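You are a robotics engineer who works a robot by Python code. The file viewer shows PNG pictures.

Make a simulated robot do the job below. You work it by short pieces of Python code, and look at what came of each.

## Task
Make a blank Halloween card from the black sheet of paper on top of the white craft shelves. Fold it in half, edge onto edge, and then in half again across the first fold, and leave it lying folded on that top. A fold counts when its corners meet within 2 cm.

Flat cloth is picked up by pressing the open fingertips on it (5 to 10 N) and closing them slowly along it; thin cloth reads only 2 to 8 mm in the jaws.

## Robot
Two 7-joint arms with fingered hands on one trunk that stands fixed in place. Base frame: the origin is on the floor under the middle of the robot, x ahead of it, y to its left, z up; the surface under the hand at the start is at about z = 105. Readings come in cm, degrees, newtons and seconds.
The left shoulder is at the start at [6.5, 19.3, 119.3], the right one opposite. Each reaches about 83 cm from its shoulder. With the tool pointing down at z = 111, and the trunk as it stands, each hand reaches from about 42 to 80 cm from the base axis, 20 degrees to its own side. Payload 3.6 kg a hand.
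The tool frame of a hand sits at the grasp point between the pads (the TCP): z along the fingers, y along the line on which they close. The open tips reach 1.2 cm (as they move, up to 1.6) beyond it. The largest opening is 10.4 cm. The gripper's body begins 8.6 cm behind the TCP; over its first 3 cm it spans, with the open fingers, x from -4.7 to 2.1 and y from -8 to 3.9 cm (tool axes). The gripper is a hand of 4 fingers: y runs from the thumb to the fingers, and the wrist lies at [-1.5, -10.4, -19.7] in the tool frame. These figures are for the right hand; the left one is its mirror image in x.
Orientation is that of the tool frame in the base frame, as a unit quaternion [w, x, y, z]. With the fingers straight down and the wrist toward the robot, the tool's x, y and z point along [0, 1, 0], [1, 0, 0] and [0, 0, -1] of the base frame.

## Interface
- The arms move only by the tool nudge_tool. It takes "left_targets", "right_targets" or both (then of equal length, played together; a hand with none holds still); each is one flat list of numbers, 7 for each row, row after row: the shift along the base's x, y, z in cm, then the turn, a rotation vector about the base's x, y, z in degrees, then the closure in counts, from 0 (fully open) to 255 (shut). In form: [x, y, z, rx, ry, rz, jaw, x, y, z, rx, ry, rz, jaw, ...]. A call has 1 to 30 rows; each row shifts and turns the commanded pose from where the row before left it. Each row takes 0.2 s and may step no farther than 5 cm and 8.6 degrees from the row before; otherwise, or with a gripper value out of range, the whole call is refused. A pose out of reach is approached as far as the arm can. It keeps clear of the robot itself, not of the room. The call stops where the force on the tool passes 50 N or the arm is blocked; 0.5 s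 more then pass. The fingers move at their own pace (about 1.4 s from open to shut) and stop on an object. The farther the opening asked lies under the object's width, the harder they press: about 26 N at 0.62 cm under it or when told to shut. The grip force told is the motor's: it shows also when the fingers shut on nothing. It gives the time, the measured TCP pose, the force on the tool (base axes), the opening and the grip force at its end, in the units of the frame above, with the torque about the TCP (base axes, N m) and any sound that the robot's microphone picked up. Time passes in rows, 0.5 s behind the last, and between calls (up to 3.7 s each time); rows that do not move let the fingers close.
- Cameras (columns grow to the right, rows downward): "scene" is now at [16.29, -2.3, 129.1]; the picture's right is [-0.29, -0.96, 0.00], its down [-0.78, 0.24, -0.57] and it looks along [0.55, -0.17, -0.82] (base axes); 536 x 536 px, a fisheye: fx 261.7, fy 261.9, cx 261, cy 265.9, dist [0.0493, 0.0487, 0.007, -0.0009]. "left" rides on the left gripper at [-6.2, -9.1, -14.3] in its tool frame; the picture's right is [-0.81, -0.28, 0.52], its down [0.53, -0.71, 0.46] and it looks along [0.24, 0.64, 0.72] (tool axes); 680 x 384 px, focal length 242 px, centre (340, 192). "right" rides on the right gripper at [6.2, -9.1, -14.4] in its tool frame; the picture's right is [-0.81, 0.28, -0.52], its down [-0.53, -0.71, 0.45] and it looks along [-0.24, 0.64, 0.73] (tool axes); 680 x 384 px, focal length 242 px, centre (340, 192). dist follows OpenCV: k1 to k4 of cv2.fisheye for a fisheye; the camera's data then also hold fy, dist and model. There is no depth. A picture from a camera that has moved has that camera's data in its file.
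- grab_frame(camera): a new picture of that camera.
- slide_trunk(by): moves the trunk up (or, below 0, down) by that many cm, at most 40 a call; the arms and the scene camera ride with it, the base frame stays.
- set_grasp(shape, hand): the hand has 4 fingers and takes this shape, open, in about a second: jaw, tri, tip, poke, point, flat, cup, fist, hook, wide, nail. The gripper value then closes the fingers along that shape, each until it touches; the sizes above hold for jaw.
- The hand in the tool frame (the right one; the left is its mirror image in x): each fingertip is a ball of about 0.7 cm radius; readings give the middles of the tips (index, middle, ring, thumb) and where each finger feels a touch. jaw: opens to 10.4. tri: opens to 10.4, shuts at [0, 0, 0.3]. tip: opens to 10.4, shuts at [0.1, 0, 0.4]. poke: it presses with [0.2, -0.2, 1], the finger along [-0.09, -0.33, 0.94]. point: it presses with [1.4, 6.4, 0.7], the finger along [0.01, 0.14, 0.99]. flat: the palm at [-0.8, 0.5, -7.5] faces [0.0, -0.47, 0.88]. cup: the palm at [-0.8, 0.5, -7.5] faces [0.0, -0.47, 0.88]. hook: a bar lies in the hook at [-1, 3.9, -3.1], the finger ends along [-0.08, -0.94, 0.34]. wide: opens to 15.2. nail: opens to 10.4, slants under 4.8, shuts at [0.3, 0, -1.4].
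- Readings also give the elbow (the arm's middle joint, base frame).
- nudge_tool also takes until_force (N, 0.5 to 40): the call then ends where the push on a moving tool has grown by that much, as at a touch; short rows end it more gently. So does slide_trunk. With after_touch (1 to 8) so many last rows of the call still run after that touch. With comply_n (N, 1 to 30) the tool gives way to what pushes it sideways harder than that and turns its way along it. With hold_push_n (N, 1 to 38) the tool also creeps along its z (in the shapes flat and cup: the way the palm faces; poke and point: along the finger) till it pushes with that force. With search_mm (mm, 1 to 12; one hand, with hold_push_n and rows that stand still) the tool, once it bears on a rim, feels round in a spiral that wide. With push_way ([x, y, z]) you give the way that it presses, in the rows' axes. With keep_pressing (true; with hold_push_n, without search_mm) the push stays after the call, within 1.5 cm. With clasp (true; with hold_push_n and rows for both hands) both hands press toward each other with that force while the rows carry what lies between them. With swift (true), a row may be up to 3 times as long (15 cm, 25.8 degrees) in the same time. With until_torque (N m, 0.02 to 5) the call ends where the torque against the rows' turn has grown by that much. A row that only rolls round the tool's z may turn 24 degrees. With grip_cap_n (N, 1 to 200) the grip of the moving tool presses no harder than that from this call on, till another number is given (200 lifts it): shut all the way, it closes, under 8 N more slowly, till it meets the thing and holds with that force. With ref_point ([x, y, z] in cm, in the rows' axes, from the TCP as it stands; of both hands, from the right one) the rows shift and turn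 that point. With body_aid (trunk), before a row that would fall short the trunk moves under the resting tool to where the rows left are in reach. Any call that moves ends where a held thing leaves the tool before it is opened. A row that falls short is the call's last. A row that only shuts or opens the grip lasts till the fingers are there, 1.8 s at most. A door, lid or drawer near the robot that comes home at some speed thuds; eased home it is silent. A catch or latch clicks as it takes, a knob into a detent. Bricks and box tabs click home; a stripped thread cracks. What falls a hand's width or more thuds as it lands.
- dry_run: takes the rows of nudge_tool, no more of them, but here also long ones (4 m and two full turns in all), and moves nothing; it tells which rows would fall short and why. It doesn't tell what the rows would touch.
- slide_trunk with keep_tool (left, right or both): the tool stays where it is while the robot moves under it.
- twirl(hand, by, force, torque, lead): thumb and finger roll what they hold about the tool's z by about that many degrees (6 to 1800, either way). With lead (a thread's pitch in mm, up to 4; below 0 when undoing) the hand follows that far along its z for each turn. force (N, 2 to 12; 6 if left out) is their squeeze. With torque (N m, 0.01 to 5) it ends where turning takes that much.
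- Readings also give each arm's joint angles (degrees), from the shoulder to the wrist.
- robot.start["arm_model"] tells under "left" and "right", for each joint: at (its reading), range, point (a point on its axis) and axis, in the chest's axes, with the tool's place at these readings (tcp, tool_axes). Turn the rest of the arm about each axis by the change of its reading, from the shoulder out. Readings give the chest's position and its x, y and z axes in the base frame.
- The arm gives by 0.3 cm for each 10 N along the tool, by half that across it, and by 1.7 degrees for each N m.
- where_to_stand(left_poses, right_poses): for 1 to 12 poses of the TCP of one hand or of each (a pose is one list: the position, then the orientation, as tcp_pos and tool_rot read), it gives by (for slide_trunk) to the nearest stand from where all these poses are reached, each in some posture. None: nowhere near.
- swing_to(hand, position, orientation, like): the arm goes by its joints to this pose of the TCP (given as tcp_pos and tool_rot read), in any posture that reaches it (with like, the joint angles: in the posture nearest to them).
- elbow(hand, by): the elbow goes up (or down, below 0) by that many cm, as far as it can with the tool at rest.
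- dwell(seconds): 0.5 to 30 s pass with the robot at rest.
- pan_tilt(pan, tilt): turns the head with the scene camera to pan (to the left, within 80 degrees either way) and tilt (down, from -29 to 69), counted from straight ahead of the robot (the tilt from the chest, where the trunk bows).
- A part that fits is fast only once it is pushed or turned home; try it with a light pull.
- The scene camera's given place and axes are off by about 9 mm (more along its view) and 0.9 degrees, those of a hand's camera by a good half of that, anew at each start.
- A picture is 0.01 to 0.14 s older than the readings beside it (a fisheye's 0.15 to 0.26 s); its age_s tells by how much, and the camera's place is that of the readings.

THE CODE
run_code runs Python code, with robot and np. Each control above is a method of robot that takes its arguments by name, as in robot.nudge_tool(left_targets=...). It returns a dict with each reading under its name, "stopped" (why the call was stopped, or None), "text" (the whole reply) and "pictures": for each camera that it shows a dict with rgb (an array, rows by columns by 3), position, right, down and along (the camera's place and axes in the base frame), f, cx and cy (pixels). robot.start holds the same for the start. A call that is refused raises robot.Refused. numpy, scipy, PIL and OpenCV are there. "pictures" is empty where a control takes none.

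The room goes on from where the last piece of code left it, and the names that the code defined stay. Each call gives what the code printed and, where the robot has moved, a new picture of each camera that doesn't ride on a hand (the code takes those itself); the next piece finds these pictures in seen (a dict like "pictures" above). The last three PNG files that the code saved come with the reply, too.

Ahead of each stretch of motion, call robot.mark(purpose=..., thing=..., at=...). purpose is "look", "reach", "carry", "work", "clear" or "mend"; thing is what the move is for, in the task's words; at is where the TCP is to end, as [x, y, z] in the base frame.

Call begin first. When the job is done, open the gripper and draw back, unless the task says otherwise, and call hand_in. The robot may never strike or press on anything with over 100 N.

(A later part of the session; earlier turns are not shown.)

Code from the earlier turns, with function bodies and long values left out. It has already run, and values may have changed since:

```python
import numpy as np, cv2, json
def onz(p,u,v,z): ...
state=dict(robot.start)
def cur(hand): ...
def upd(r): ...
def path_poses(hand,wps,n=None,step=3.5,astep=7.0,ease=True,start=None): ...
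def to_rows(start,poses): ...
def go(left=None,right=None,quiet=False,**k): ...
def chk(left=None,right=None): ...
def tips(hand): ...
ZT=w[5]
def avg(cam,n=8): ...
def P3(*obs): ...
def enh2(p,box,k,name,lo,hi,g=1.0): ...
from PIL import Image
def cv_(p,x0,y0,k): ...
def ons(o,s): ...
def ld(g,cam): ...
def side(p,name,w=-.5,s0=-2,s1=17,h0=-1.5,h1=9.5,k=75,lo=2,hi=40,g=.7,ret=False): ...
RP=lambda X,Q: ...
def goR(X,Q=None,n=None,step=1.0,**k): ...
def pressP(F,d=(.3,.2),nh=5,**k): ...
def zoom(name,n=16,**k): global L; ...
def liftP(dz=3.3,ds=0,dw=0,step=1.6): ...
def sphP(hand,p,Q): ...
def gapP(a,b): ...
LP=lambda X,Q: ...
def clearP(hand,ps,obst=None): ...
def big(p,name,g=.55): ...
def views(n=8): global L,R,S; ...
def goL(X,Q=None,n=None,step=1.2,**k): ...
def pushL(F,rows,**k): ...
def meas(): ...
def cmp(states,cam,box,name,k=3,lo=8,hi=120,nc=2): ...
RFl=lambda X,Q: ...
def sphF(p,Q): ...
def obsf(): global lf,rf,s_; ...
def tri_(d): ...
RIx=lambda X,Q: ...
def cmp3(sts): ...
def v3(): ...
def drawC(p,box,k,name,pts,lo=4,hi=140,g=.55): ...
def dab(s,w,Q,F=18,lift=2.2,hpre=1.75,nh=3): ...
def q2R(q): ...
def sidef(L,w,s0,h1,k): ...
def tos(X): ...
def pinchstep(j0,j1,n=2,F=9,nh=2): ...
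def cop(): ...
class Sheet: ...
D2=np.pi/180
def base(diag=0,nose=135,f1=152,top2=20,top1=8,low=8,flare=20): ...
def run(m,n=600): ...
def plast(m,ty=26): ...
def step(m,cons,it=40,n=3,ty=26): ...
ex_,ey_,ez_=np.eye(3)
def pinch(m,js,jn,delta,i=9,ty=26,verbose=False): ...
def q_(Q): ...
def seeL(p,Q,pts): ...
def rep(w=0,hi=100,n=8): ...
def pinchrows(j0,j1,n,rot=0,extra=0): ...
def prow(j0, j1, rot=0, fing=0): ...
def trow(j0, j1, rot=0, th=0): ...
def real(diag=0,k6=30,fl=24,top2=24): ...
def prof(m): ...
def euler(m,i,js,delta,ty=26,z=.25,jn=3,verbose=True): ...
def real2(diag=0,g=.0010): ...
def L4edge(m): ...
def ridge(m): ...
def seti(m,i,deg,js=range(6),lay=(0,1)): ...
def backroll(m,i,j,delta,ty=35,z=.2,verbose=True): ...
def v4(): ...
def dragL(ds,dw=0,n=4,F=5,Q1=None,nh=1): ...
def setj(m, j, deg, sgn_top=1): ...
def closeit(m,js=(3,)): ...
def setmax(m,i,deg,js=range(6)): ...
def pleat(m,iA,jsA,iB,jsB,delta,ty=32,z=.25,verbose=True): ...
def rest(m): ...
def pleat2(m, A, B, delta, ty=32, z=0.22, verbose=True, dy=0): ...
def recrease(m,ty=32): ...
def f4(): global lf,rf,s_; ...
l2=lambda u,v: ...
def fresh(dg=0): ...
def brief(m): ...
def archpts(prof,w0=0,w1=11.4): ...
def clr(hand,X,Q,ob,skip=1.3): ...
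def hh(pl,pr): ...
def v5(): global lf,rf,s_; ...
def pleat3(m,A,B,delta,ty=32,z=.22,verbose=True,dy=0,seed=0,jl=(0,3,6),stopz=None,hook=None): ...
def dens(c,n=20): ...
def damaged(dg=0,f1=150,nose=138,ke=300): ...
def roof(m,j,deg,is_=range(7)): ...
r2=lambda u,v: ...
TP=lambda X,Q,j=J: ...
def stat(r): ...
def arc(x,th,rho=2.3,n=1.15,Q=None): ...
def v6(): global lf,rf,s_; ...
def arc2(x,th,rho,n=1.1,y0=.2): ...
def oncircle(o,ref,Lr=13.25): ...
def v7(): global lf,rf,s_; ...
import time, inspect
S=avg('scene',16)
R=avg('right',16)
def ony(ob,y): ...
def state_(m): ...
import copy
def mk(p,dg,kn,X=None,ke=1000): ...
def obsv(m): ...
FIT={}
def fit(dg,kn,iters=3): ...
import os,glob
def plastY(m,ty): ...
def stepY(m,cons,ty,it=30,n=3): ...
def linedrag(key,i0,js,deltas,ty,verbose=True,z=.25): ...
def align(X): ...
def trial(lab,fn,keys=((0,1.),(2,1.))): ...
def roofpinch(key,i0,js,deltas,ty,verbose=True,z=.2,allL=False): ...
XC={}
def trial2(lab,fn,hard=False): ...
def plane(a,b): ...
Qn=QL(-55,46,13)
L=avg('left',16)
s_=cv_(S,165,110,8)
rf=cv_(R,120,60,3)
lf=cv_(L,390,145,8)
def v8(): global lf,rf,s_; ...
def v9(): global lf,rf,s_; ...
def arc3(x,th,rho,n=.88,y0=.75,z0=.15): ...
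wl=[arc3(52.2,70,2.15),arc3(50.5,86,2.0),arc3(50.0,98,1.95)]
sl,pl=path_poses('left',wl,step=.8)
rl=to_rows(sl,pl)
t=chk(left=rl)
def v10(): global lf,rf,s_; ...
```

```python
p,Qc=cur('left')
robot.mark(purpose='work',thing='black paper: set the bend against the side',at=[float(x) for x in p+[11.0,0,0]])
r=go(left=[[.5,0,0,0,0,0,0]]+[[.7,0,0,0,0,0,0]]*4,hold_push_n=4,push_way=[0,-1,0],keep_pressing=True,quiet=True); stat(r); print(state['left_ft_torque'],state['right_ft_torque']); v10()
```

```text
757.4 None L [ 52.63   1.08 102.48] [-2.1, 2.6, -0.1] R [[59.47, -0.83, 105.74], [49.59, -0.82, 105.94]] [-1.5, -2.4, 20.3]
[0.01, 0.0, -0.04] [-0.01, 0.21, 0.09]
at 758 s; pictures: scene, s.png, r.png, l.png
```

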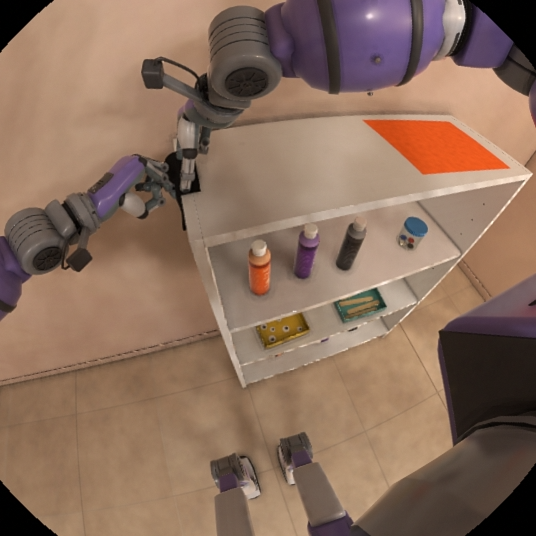

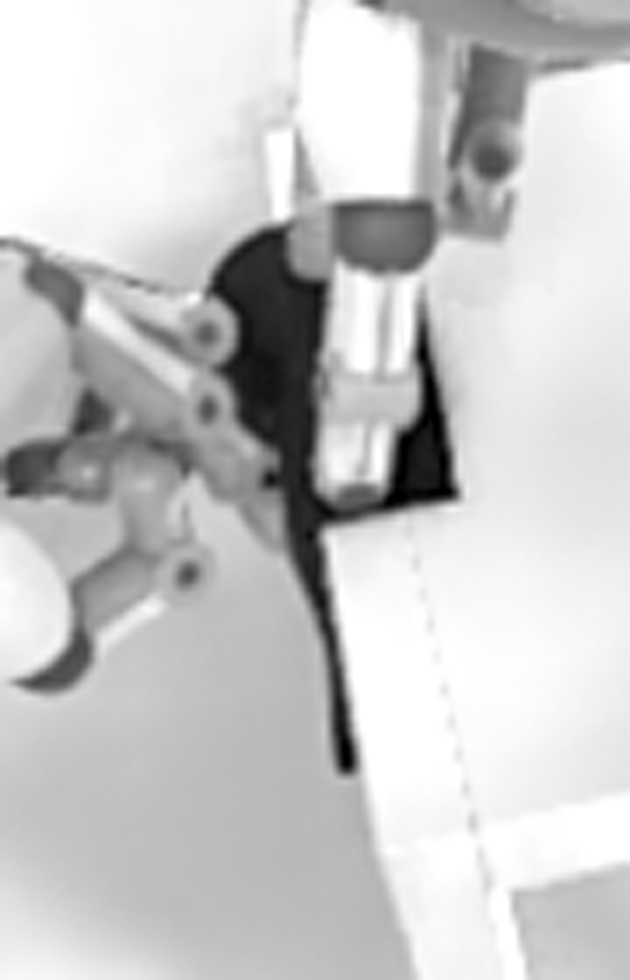

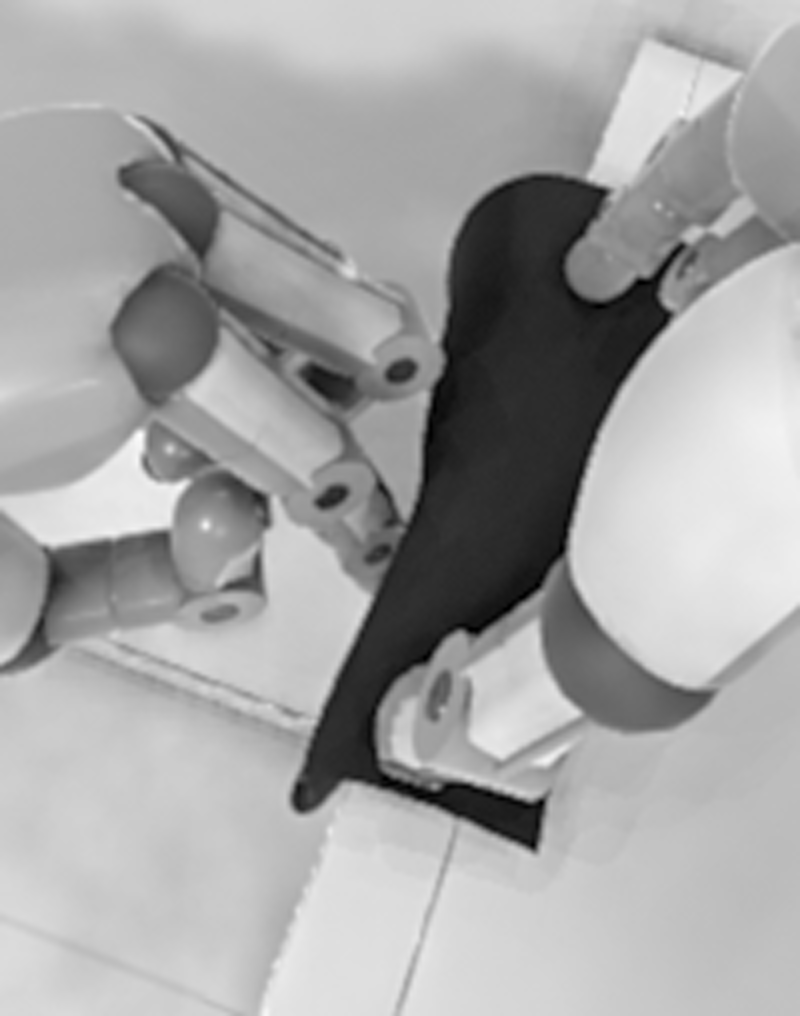

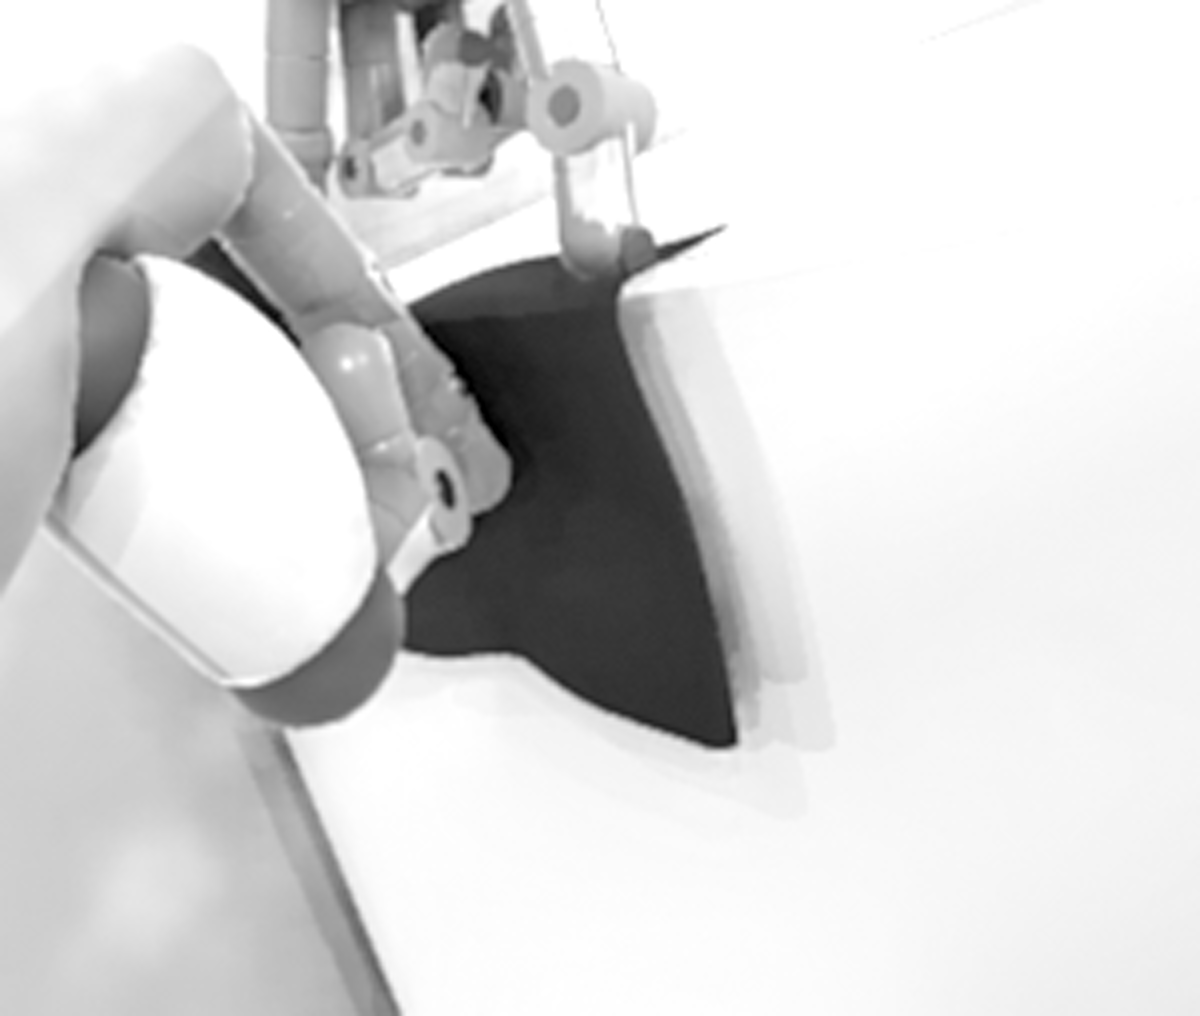

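```python
r=go(left=[[.6,0,.12,0,0,0,0]]*3+[[.62,0,0,0,0,0,0]]*5,hold_push_n=5,push_way=[0,-1,0],keep_pressing=True,quiet=True); stat(r); print(state['left_ft_torque'],state['right_ft_torque']); v10()
```

```text
759.6 None L [ 57.6    0.99 102.87] [-4.2, 4.1, -0.5] R [[59.36, -0.91, 105.84], [49.6, -0.86, 105.99]] [2.8, -1.9, 22.7]
[0.04, 0.01, -0.06] [0.03, 0.37, -0.04]
at 760 s; pictures: scene, s.png, r.png, l.png
```

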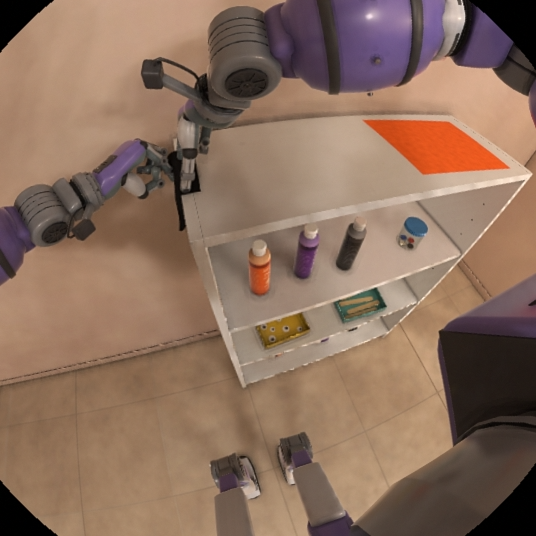

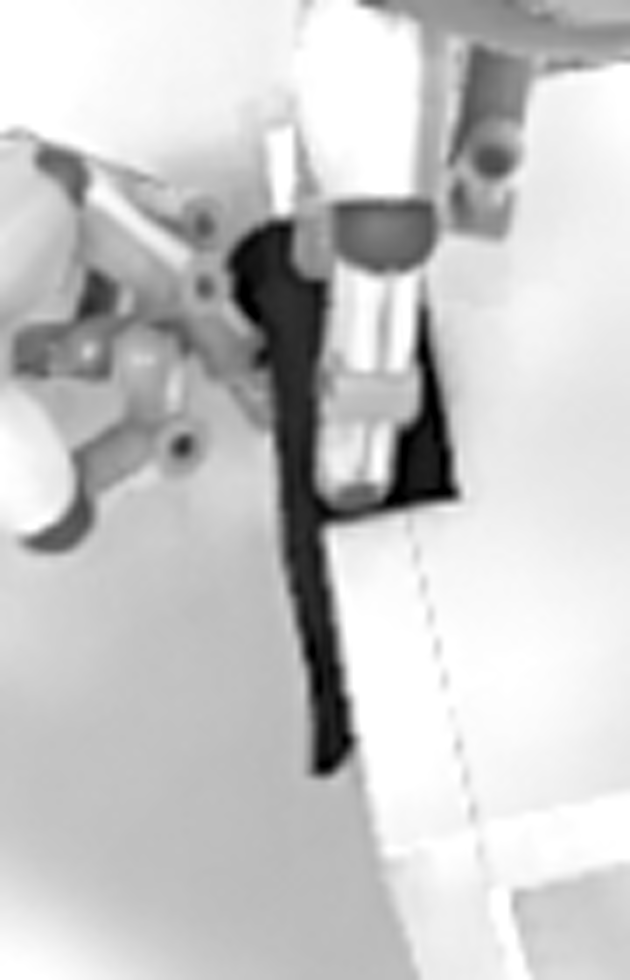

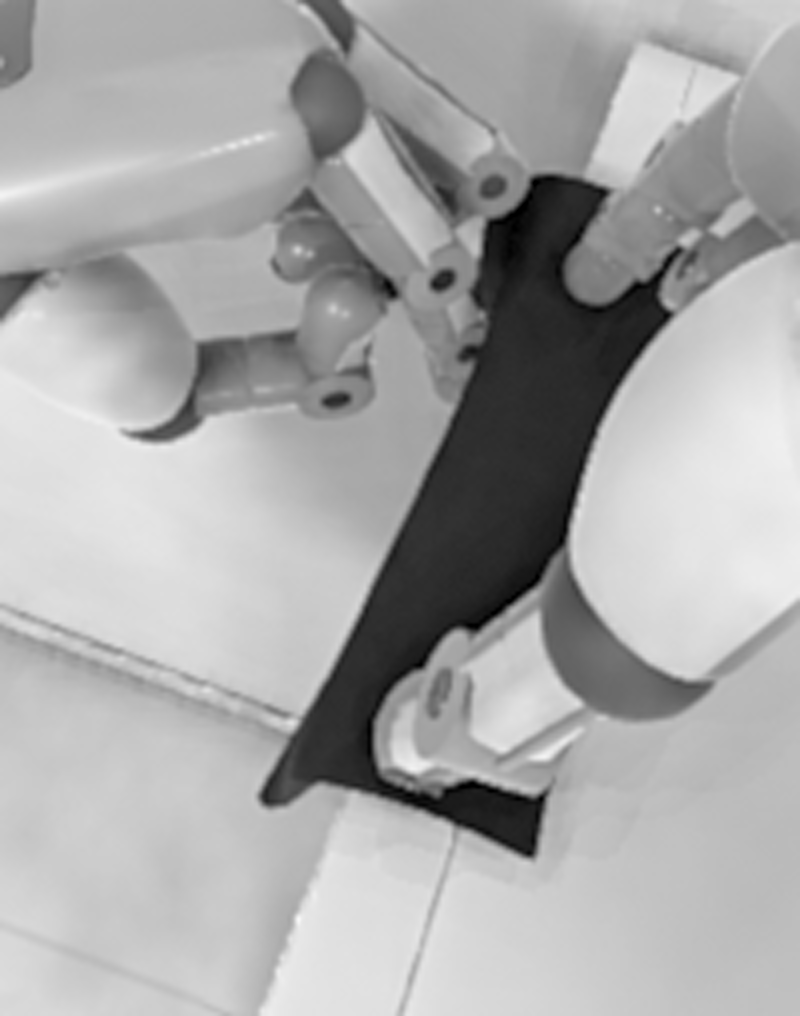

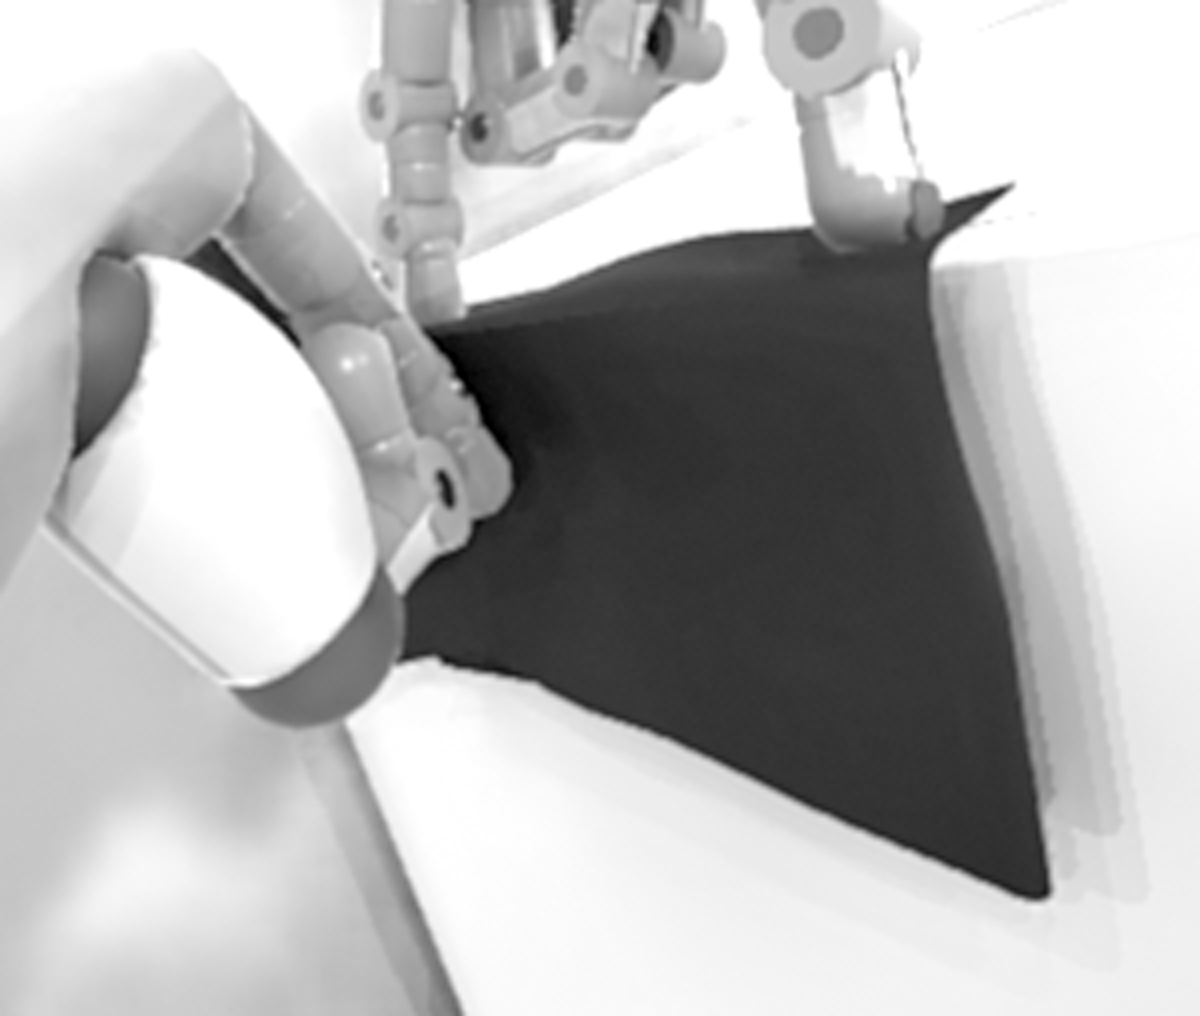

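```python
r=go(left=[[.6,0,.02,0,0,0,0]]*6+[[0]*7],hold_push_n=4.5,push_way=[0,-1,0],quiet=True); stat(r)
R=avg('right',6); print('hinge',tips('left')[0]); enh2(R,(200,130,400,384),4,'a.png',3,150,.6)
x=tips('left')[0]
wl=[LP([x[0]+.2,3.0,103.2],Qn),LP([x[0],6.5,104.2],Qn),LP([60.8,10.5,105.0],Qn)]
sl,pl=path_poses('left',wl,step=1.5); rl=to_rows(sl,pl); t=chk(left=rl); print(len(rl),t[:30])
if t.startswith('every row') and r['stopped'] is None:
    robot.mark(purpose='clear',thing='black paper',at=[float(v) for v in wl[-1][0]])
    r=go(left=rl,quiet=True); stat(r)
views(10); enh2(S,(125,120,225,260),7,'s.png',6,130,.65); enh2(R,(170,110,400,384),3.6,'r.png',3,150,.6); enh2(L,(340,130,680,384),4,'l.png',2,110,.6)
s_=cv_(S,125,120,7); rf=cv_(R,170,110,3.6); lf=cv_(L,340,130,4)
```

```text
761.5 None L [ 61.21   0.78 102.83] [-1.7, 1.7, 0.0] R [[59.29, -0.98, 105.77], [49.47, -0.97, 105.91]] [0.4, -0.9, 20.7]
hinge [ 61.21   0.78 102.83]
10 every row is in reach
left fin
764.0 None L [ 60.84  10.41 105.05] [-0.6, 0.1, 0.1] R [[59.27, -0.99, 105.77], [49.53, -0.97, 105.88]] [0.4, -1.0, 22.3]
at 764 s; pictures: scene, s.png, r.png, l.png
```

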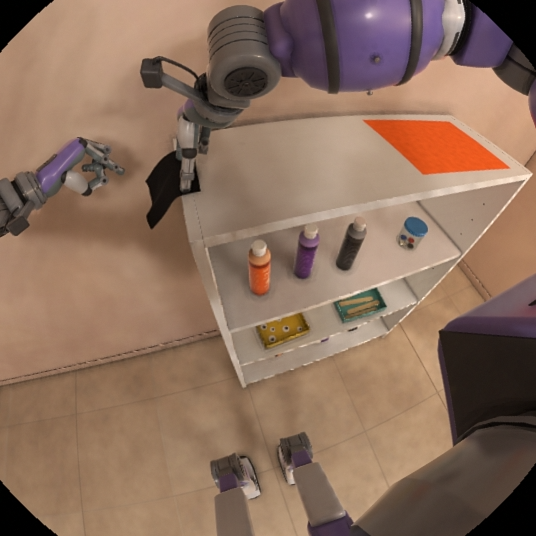

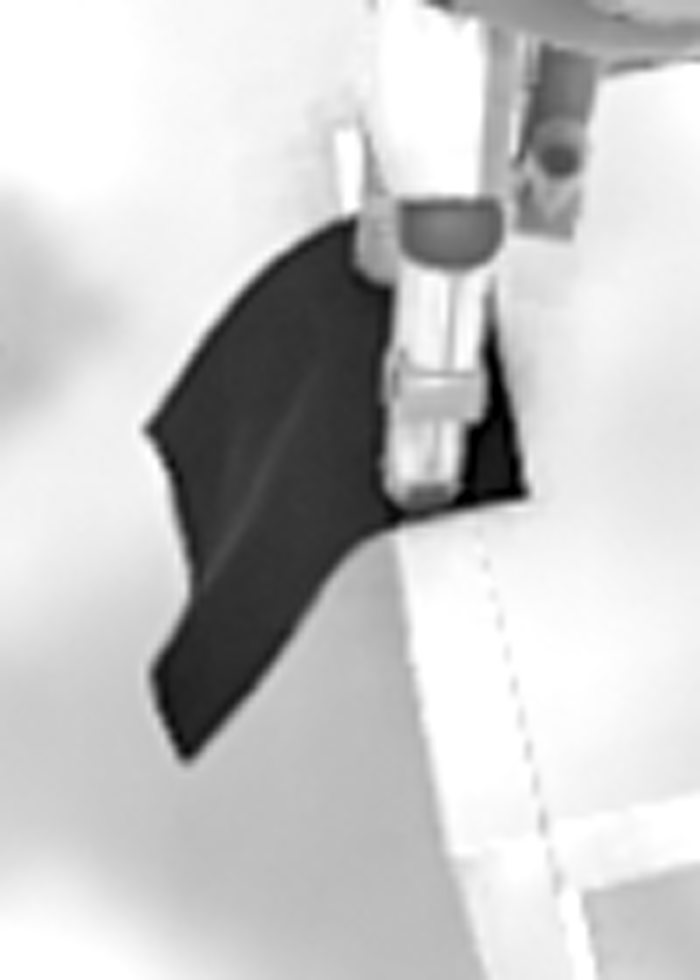

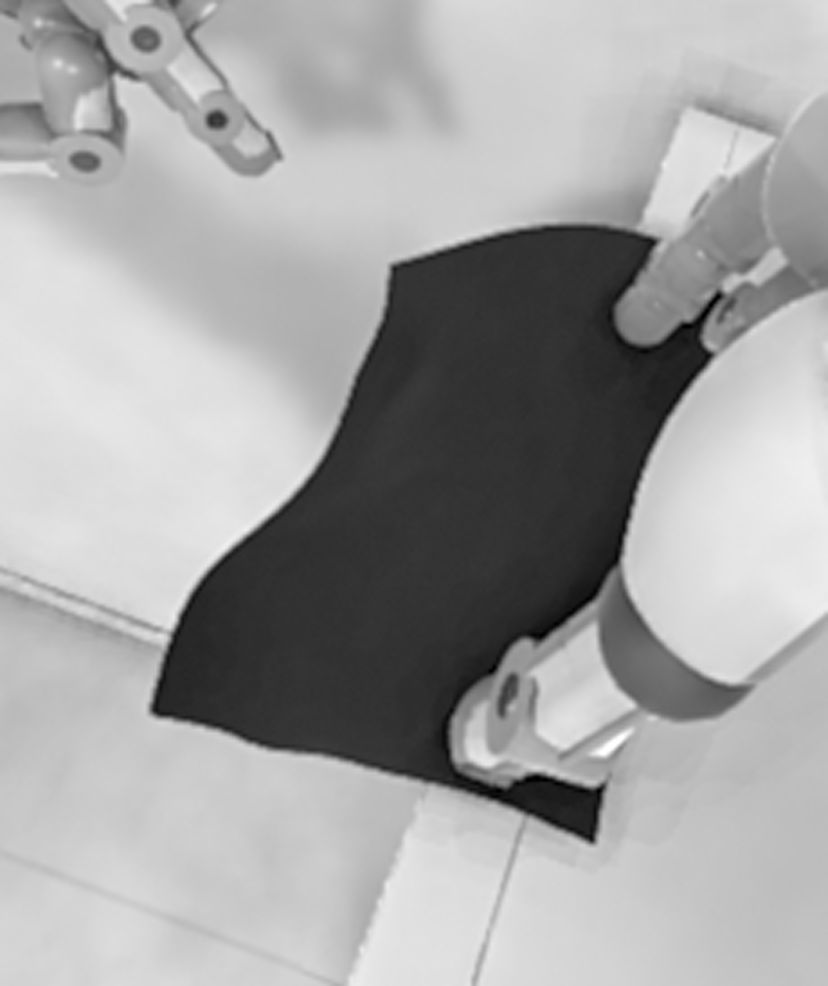

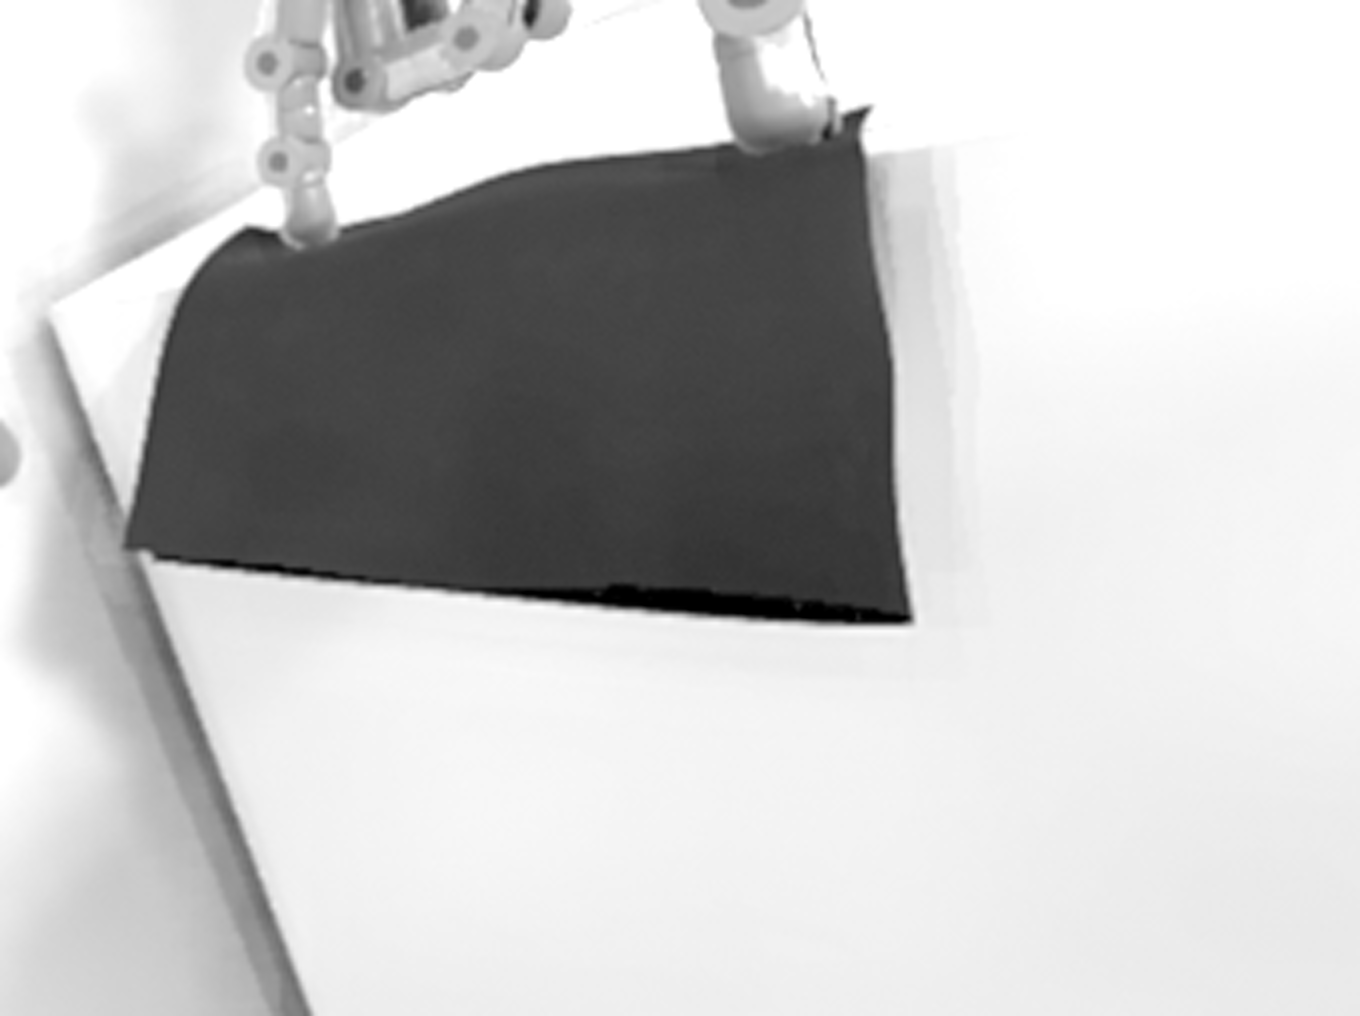

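```python
tri_({'c4':(s_(143,429),rf(390,266),lf(124,548)),'nl':(s_(186,767),rf(150,713),lf(914,622)),'nr':(s_(529,496),rf(596,843),lf(873,105))})
def prof(Sc,Rc,Lc=None):
    for q in Sc:
        best=min(((sum(P3(s_(*q),rf(*u))[1]),tuple(u)) for u in dens(Rc,15)))
        X,e=P3(s_(*q),rf(*best[1])); print(q,np.round(best[1]),(X-[0,0,ZT]).round(2),e)
prof([(186,767),(240,712),(290,642),(325,585),(355,547),(395,523),(470,507)],[(150,713),(210,728),(270,749),(330,756),(380,772),(430,783),(500,803),(596,843)])
print()
prof([(143,429),(190,357),(235,298),(275,260),(320,232),(355,215)],[(390,266),(450,247),(510,231),(570,225),(620,230),(655,240)])
print([(ony(lf(550,165),y)-[0,0,ZT]).round(2).tolist() for y in (-3,-1,.7)])
enh2(L,(360,240,420,285),14,'l.png',2,60,.6)
from IPython import display if False else None
```

```text
Traceback (most recent call last):
  File "code601", line 11
    from IPython import display if False else None
                                ^^
SyntaxError: invalid syntax
at 764 s; pictures: none, as the robot has not moved
```

```python
tri_({'c4':(s_(143,429),rf(390,266),lf(124,548)),'nl':(s_(186,767),rf(150,713),lf(914,622)),'nr':(s_(529,496),rf(596,843),lf(873,105))})
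def prof(Sc,Rc,Lc=None):
    for q in Sc:
        best=min(((sum(P3(s_(*q),rf(*u))[1]),tuple(u)) for u in dens(Rc,15)))
        X,e=P3(s_(*q),rf(*best[1])); print(q,np.round(best[1]),(X-[0,0,ZT]).round(2),e)
prof([(186,767),(240,712),(290,642),(325,585),(355,547),(395,523),(470,507)],[(150,713),(210,728),(270,749),(330,756),(380,772),(430,783),(500,803),(596,843)])
print()
prof([(143,429),(190,357),(235,298),(275,260),(320,232),(355,215)],[(390,266),(450,247),(510,231),(570,225),(620,230),(655,240)])
print([(ony(lf(550,165),y)-[0,0,ZT]).round(2).tolist() for y in (-3,-1,.7)])
enh2(L,(360,240,420,285),14,'l.png',2,60,.6)
```

```text
c4 [ 61.93   7.01 100.71] [  0.84 -12.3   -4.06] [0.05, 0.07, 0.05]
nl [48.7   6.35 99.94] [ 14.   -10.79  -4.83] [0.14, 0.12, 0.1]
nr [ 48.59  -2.98 105.05] [13.5  -1.47  0.28] [0.03, 0.08, 0.07]
(186, 767) [162. 716.] [48.74  6.28 -5.02] [0.01, 0.01]
(240, 712) [222. 732.] [48.67  4.59 -3.74] [0.02, 0.02]
(290, 642) [286. 751.] [48.51  2.91 -1.99] [0.02, 0.02]
(325, 585) [340. 759.] [48.49  1.75 -0.67] [0.0, 0.0]
(355, 547) [383. 773.] [48.4   0.87  0.2 ] [0.0, 0.0]
(395, 523) [439. 786.] [48.46 -0.11  0.52] [0.01, 0.01]
(470, 507) [532. 816.] [48.53 -1.75  0.41] [0.02, 0.02]

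(143, 429) [390. 266.] [61.72  6.94 -3.9 ] [0.02, 0.02]
(190, 357) [454. 246.] [61.89  5.04 -2.15] [0.0, 0.0]
(235, 298) [514. 231.] [62.04  3.39 -0.8 ] [0.0, 0.0]
(275, 260) [562. 226.] [62.06  2.08  0.02] [0.01, 0.01]
(320, 232) [613. 229.] [62.14  0.72  0.48] [0.0, 0.0]
(355, 215) [650. 239.] [61.91 -0.3   0.86] [0.0, 0.0]
[[54.38, -3.0, 0.53], [53.72, -1.0, 0.91], [53.15, 0.7, 1.23]]
at 764 s; pictures: l.png
```

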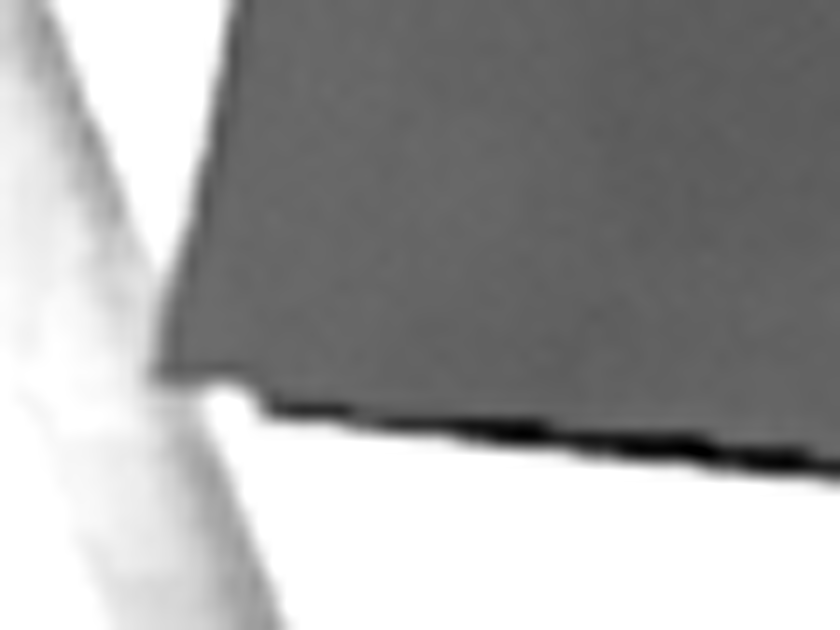

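```python
def setroof(m,j,d_nose,d_far):
    for i in range(7):
        deg=d_far+(d_nose-d_far)*i/6
        for sel,sg_ in ((m.line_j(j,[13-i]),1),(m.line_j(12-j,[13-i]),-1),(m.line_j(j,[i]),-1),(m.line_j(12-j,[i]),1)): m.t0[sel]=sg_*deg*D2
def model(key,hard,r3,r4):
    p=FIT[key][0].copy(); kn=1.
    if hard==1: p[0]=135; p[1]=125; p[2]=135; kn=1.1
    if hard==2: p[0]=125; p[1]=120; p[2]=128; kn=1.3
    m=mk(p,key[0],kn,align(XC[key])); setroof(m,3,*r3); setroof(m,4,*r4); return m
def held(m):
    m=copy.deepcopy(m); m.X[:,2]+=10
    fl=[(m.id(i,j),ez_,10,100,True) for i in range(8) for j in (5,6)]+[(m.id(i,4),ez_,9.9,100,True) for i in range(8)]
    hv=[m.id(13,5),m.id(7,5),m.id(8,5)]
    m.cons=fl+[(v,-ez_,-10.1,100,True) for v in hv]+[(hv[0],ey_,m.X[hv[0],1],1,False),(hv[1],ey_,m.X[hv[1],1],1,False)]; m.solve(250)
    sl=lambda i:[int(round(np.degrees(np.arctan2(m.X[m.id(i,j+1),2]-m.X[m.id(i,j),2],m.X[m.id(i,j+1),1]-m.X[m.id(i,j),1])))) for j in (4,3,2,1,0)]
    return 'nose %s far %s'%(sl(7),sl(14))
t0=time.time()
for hard in (0,1,2):
    for r3,r4 in (((30,30),(0,0)),((30,30),(45,45)),((15,15),(50,30)),((5,15),(55,30))):
        m=model((0,1.),hard,r3,r4); s=held(m); m.solve(300); print(hard,r3,r4,s,'| free',brief(m).split(' L4')[0])
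print(time.time()-t0)
```

```text
0 (30, 30) (0, 0) nose [-4, -5, 3, 2, 2] far [-2, -10, 13, 10, 9] | free d14 2.58 (plan 0.5) d12 0.69 d34 1.84 d23 0.42 dr 2.83 max 3.9
0 (30, 30) (45, 45) nose [6, 51, 74, 74, 74] far [8, 51, 77, 76, 76] | free d14 0.49 (plan 0.1) d12 0.17 d34 0.33 d23 0.07 dr 0.85 max 3.1
0 (15, 15) (50, 30) nose [4, 47, 49, 49, 49] far [7, 37, 51, 50, 50] | free d14 1.49 (plan 0.6) d12 0.47 d34 1.01 d23 0.06 dr 1.28 max 3.0
0 (5, 15) (55, 30) nose [3, 49, 49, 49, 49] far [7, 36, 50, 49, 50] | free d14 1.34 (plan 0.6) d12 0.42 d34 0.91 d23 0.05 dr 1.15 max 2.9
1 (30, 30) (0, 0) nose [-4, -5, 1, 1, 1] far [-1, -11, 11, 7, 6] | free d14 3.18 (plan 0.5) d12 0.86 d34 2.29 d23 0.50 dr 2.81 max 4.4
1 (30, 30) (45, 45) nose [6, 52, 73, 73, 73] far [9, 51, 76, 75, 75] | free d14 0.60 (plan 0.1) d12 0.25 d34 0.36 d23 0.09 dr 1.09 max 3.2
1 (15, 15) (50, 30) nose [4, 47, 48, 48, 48] far [7, 35, 49, 48, 48] | free d14 2.49 (plan 1.1) d12 0.90 d34 1.58 d23 0.10 dr 1.74 max 3.6
1 (5, 15) (55, 30) nose [3, 48, 49, 49, 49] far [7, 36, 49, 48, 49] | free d14 1.58 (plan 0.9) d12 0.55 d34 1.06 d23 0.07 dr 1.45 max 3.3
2 (30, 30) (0, 0) nose [-2, -3, 2, 2, 2] far [0, -10, 12, 8, 6] | free d14 3.33 (plan 0.6) d12 0.91 d34 2.36 d23 0.67 dr 2.81 max 4.6
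2 (30, 30) (45, 45) nose [6, 53, 70, 70, 70] far [10, 50, 75, 72, 72] | free d14 1.11 (plan 0.2) d12 0.33 d34 0.75 d23 0.15 dr 1.29 max 3.4
2 (15, 15) (50, 30) nose [4, 45, 46, 46, 46] far [8, 34, 48, 46, 46] | free d14 3.32 (plan 1.6) d12 1.17 d34 2.15 d23 0.25 dr 2.50 max 4.3
2 (5, 15) (55, 30) nose [3, 47, 47, 48, 48] far [8, 35, 49, 47, 47] | free d14 3.20 (plan 1.6) d12 1.15 d34 2.05 d23 0.17 dr 2.11 max 4.0
39.507994174957275
at 764 s; pictures: none, as the robot has not moved
```

```python
Lb=avg('left',16); Rb=avg('right',16)
r=upd(robot.dwell(seconds=10)); stat(r)
L=avg('left',16); R=avg('right',16)
def dif(A,B,box,k):
    a=A['rgb'].mean(2); b=B['rgb'].mean(2); im=np.stack([a,b,b],2)[box[1]:box[3],box[0]:box[2]]
    return cv2.resize((np.clip(im/130,0,1)**.6*255).astype(np.uint8),None,fx=k,fy=k,interpolation=cv2.INTER_CUBIC)
Image.fromarray(dif(Lb,L,(340,130,620,320),4)).save('l.png'); Image.fromarray(dif(Rb,R,(190,150,380,360),4)).save('r.png')
```

```text
774.0 None L [ 60.83  10.36 105.07] [0.1, 0.3, -0.6] R [[59.27, -1.0, 105.77], [49.42, -1.03, 105.84]] [1.7, -0.3, 22.3]
at 774 s; pictures: scene, l.png, r.png
```

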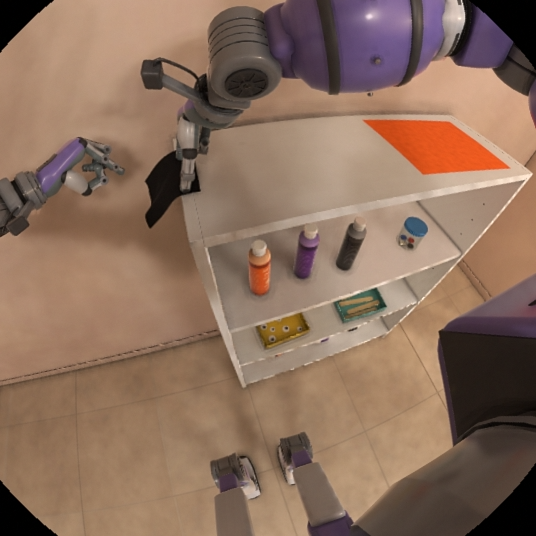

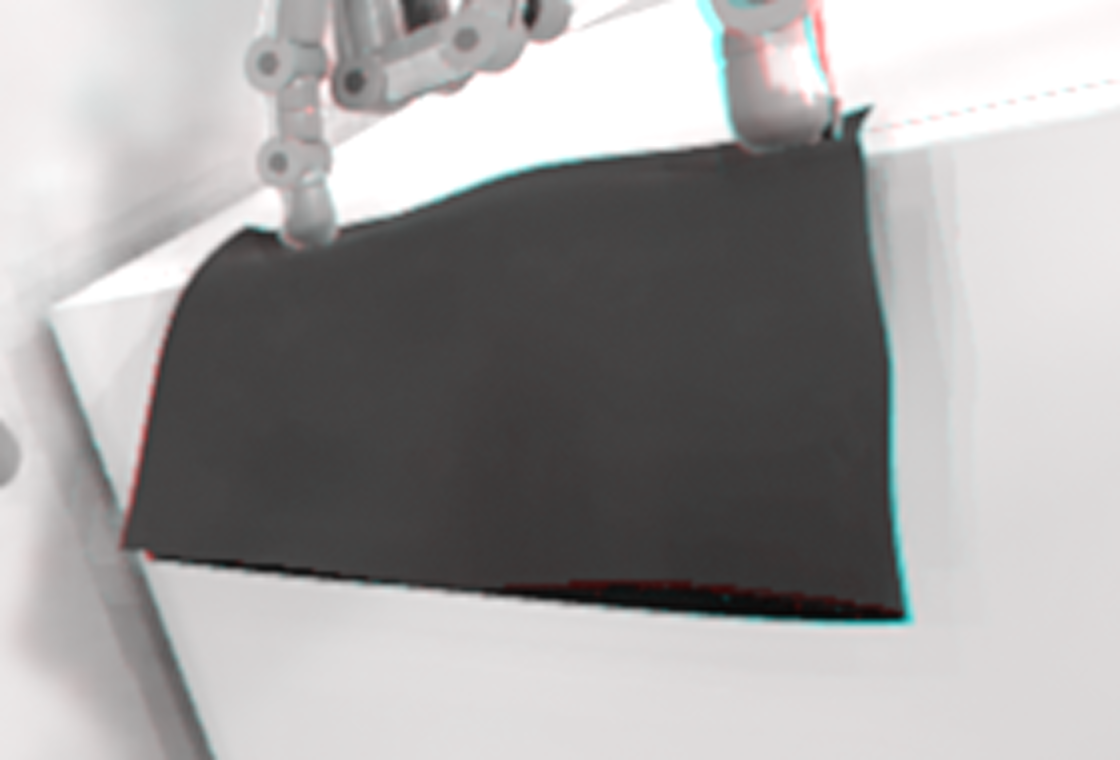

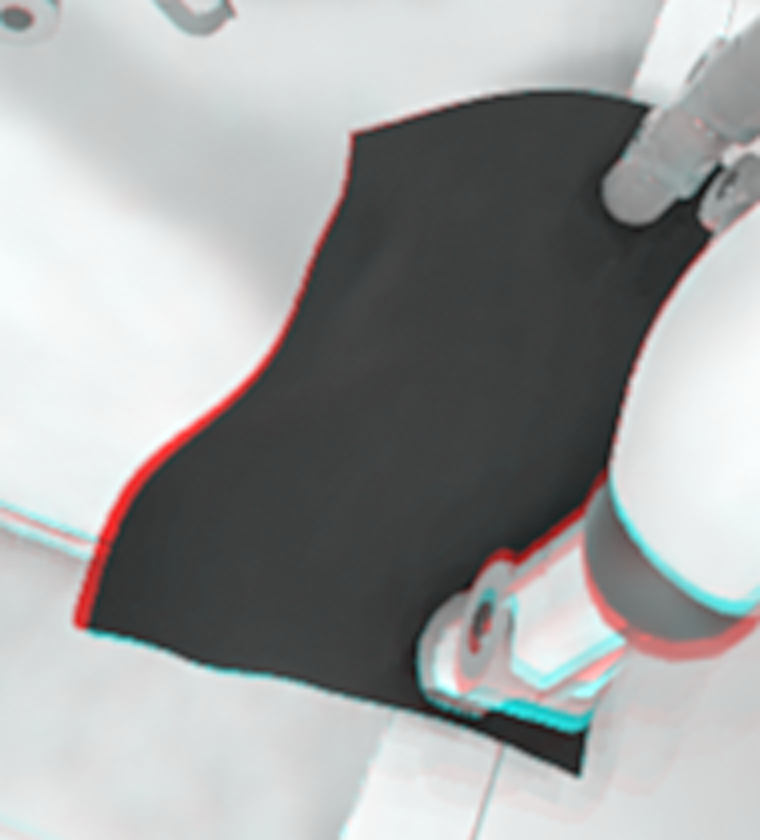

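View /tmp/a.png

```text
The path /tmp/a.png does not exist. Please provide a valid path.
```

```python
print(os.getcwd()); Image.open('a.png').save('b.png')
L=avg('left',24); enh2(L,(360,160,580,300),6,'l.png',14,34,1.)
R=avg('right',24); enh2(R,(200,160,360,350),6,'r.png',8,26,1.)
```

```text
/workdir/runs/start0
at 774 s; pictures: b.png, l.png, r.png
```

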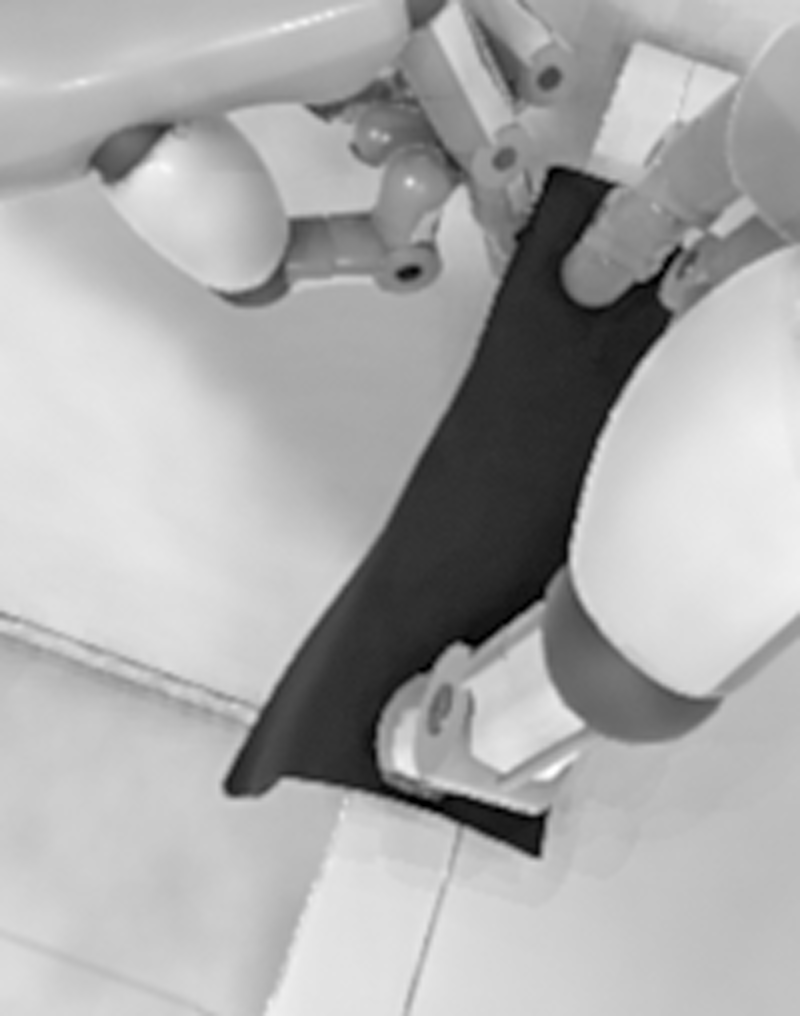

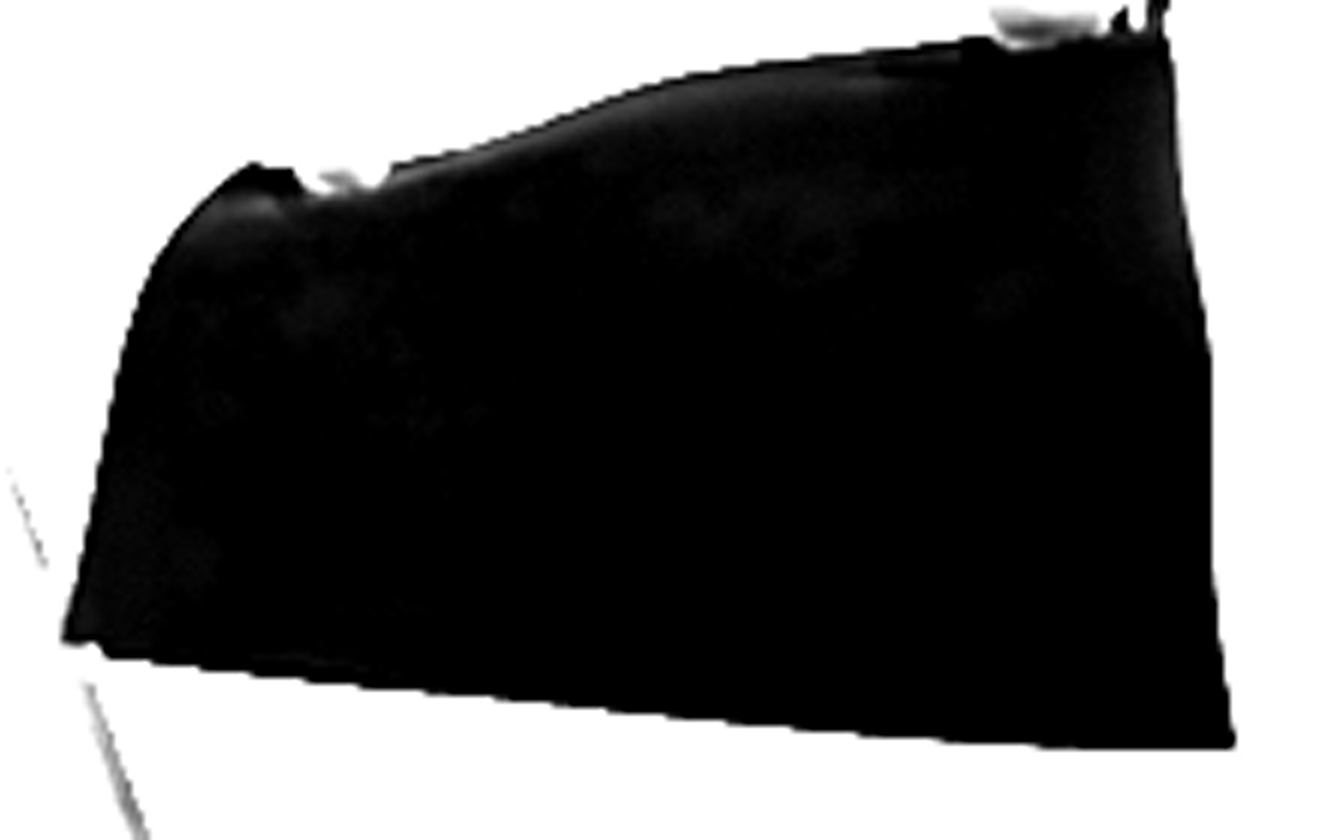

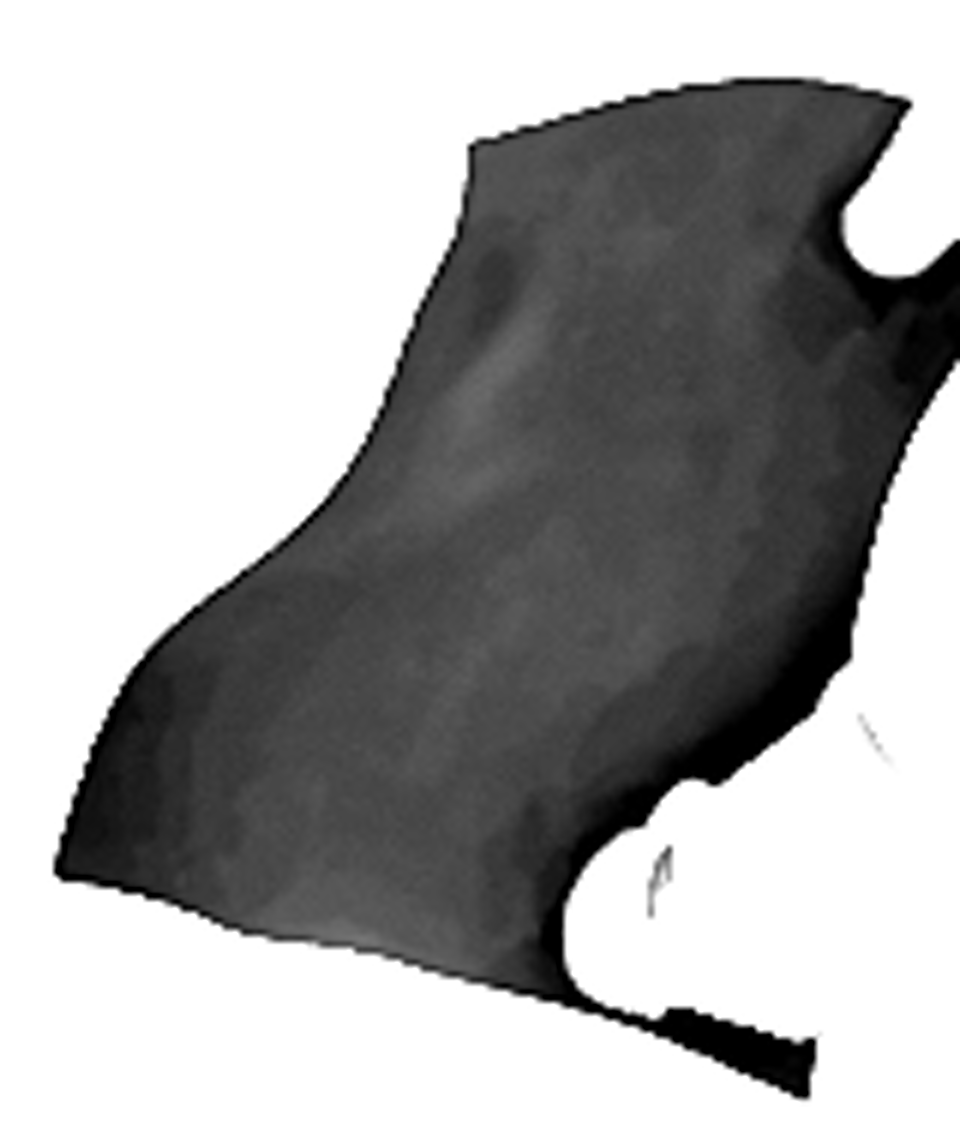

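```python
wl=[LP([56.5,6.8,105.6],Qn),arc3(53.6,32,2.6,1.7),arc3(53.3,55,2.25),arc3(53.3,77,2.05),arc3(53.3,97,1.9)]
sl,pl=path_poses('left',wl,step=1.3); rl=to_rows(sl,pl); t=chk(left=rl); print(len(rl),t[:30],min(hh(a,cur('right')) for a in pl))
if t.startswith('every row'):
    robot.mark(purpose='work',thing='black paper: hold the bend against the side',at=[float(x) for x in wl[-1][0]])
    r=go(left=rl,quiet=True); stat(r)
    if r['stopped'] is None:
        r=go(left=[[0,-.15,0,0,0,0,0]]+[[0]*7]*3,hold_push_n=6,push_way=[0,-1,0],keep_pressing=True,quiet=True); stat(r)
    print(state['right_ft_torque']); v10()
```

```text
14 every row is in reach
left fin 1.7
777.3 None L [ 53.14   1.52 102.84] [-0.3, 1.8, -0.2] R [[59.26, -0.99, 105.79], [49.51, -0.99, 105.84]] [1.5, -1.8, 22.1]
778.5 None L [ 52.96   1.04 102.81] [0.1, 2.4, -0.7] R [[59.26, -1.02, 105.79], [49.51, -0.98, 105.86]] [1.0, -2.0, 21.6]
[-0.01, 0.18, 0.0]
at 778 s; pictures: scene, s.png, r.png, l.png
```

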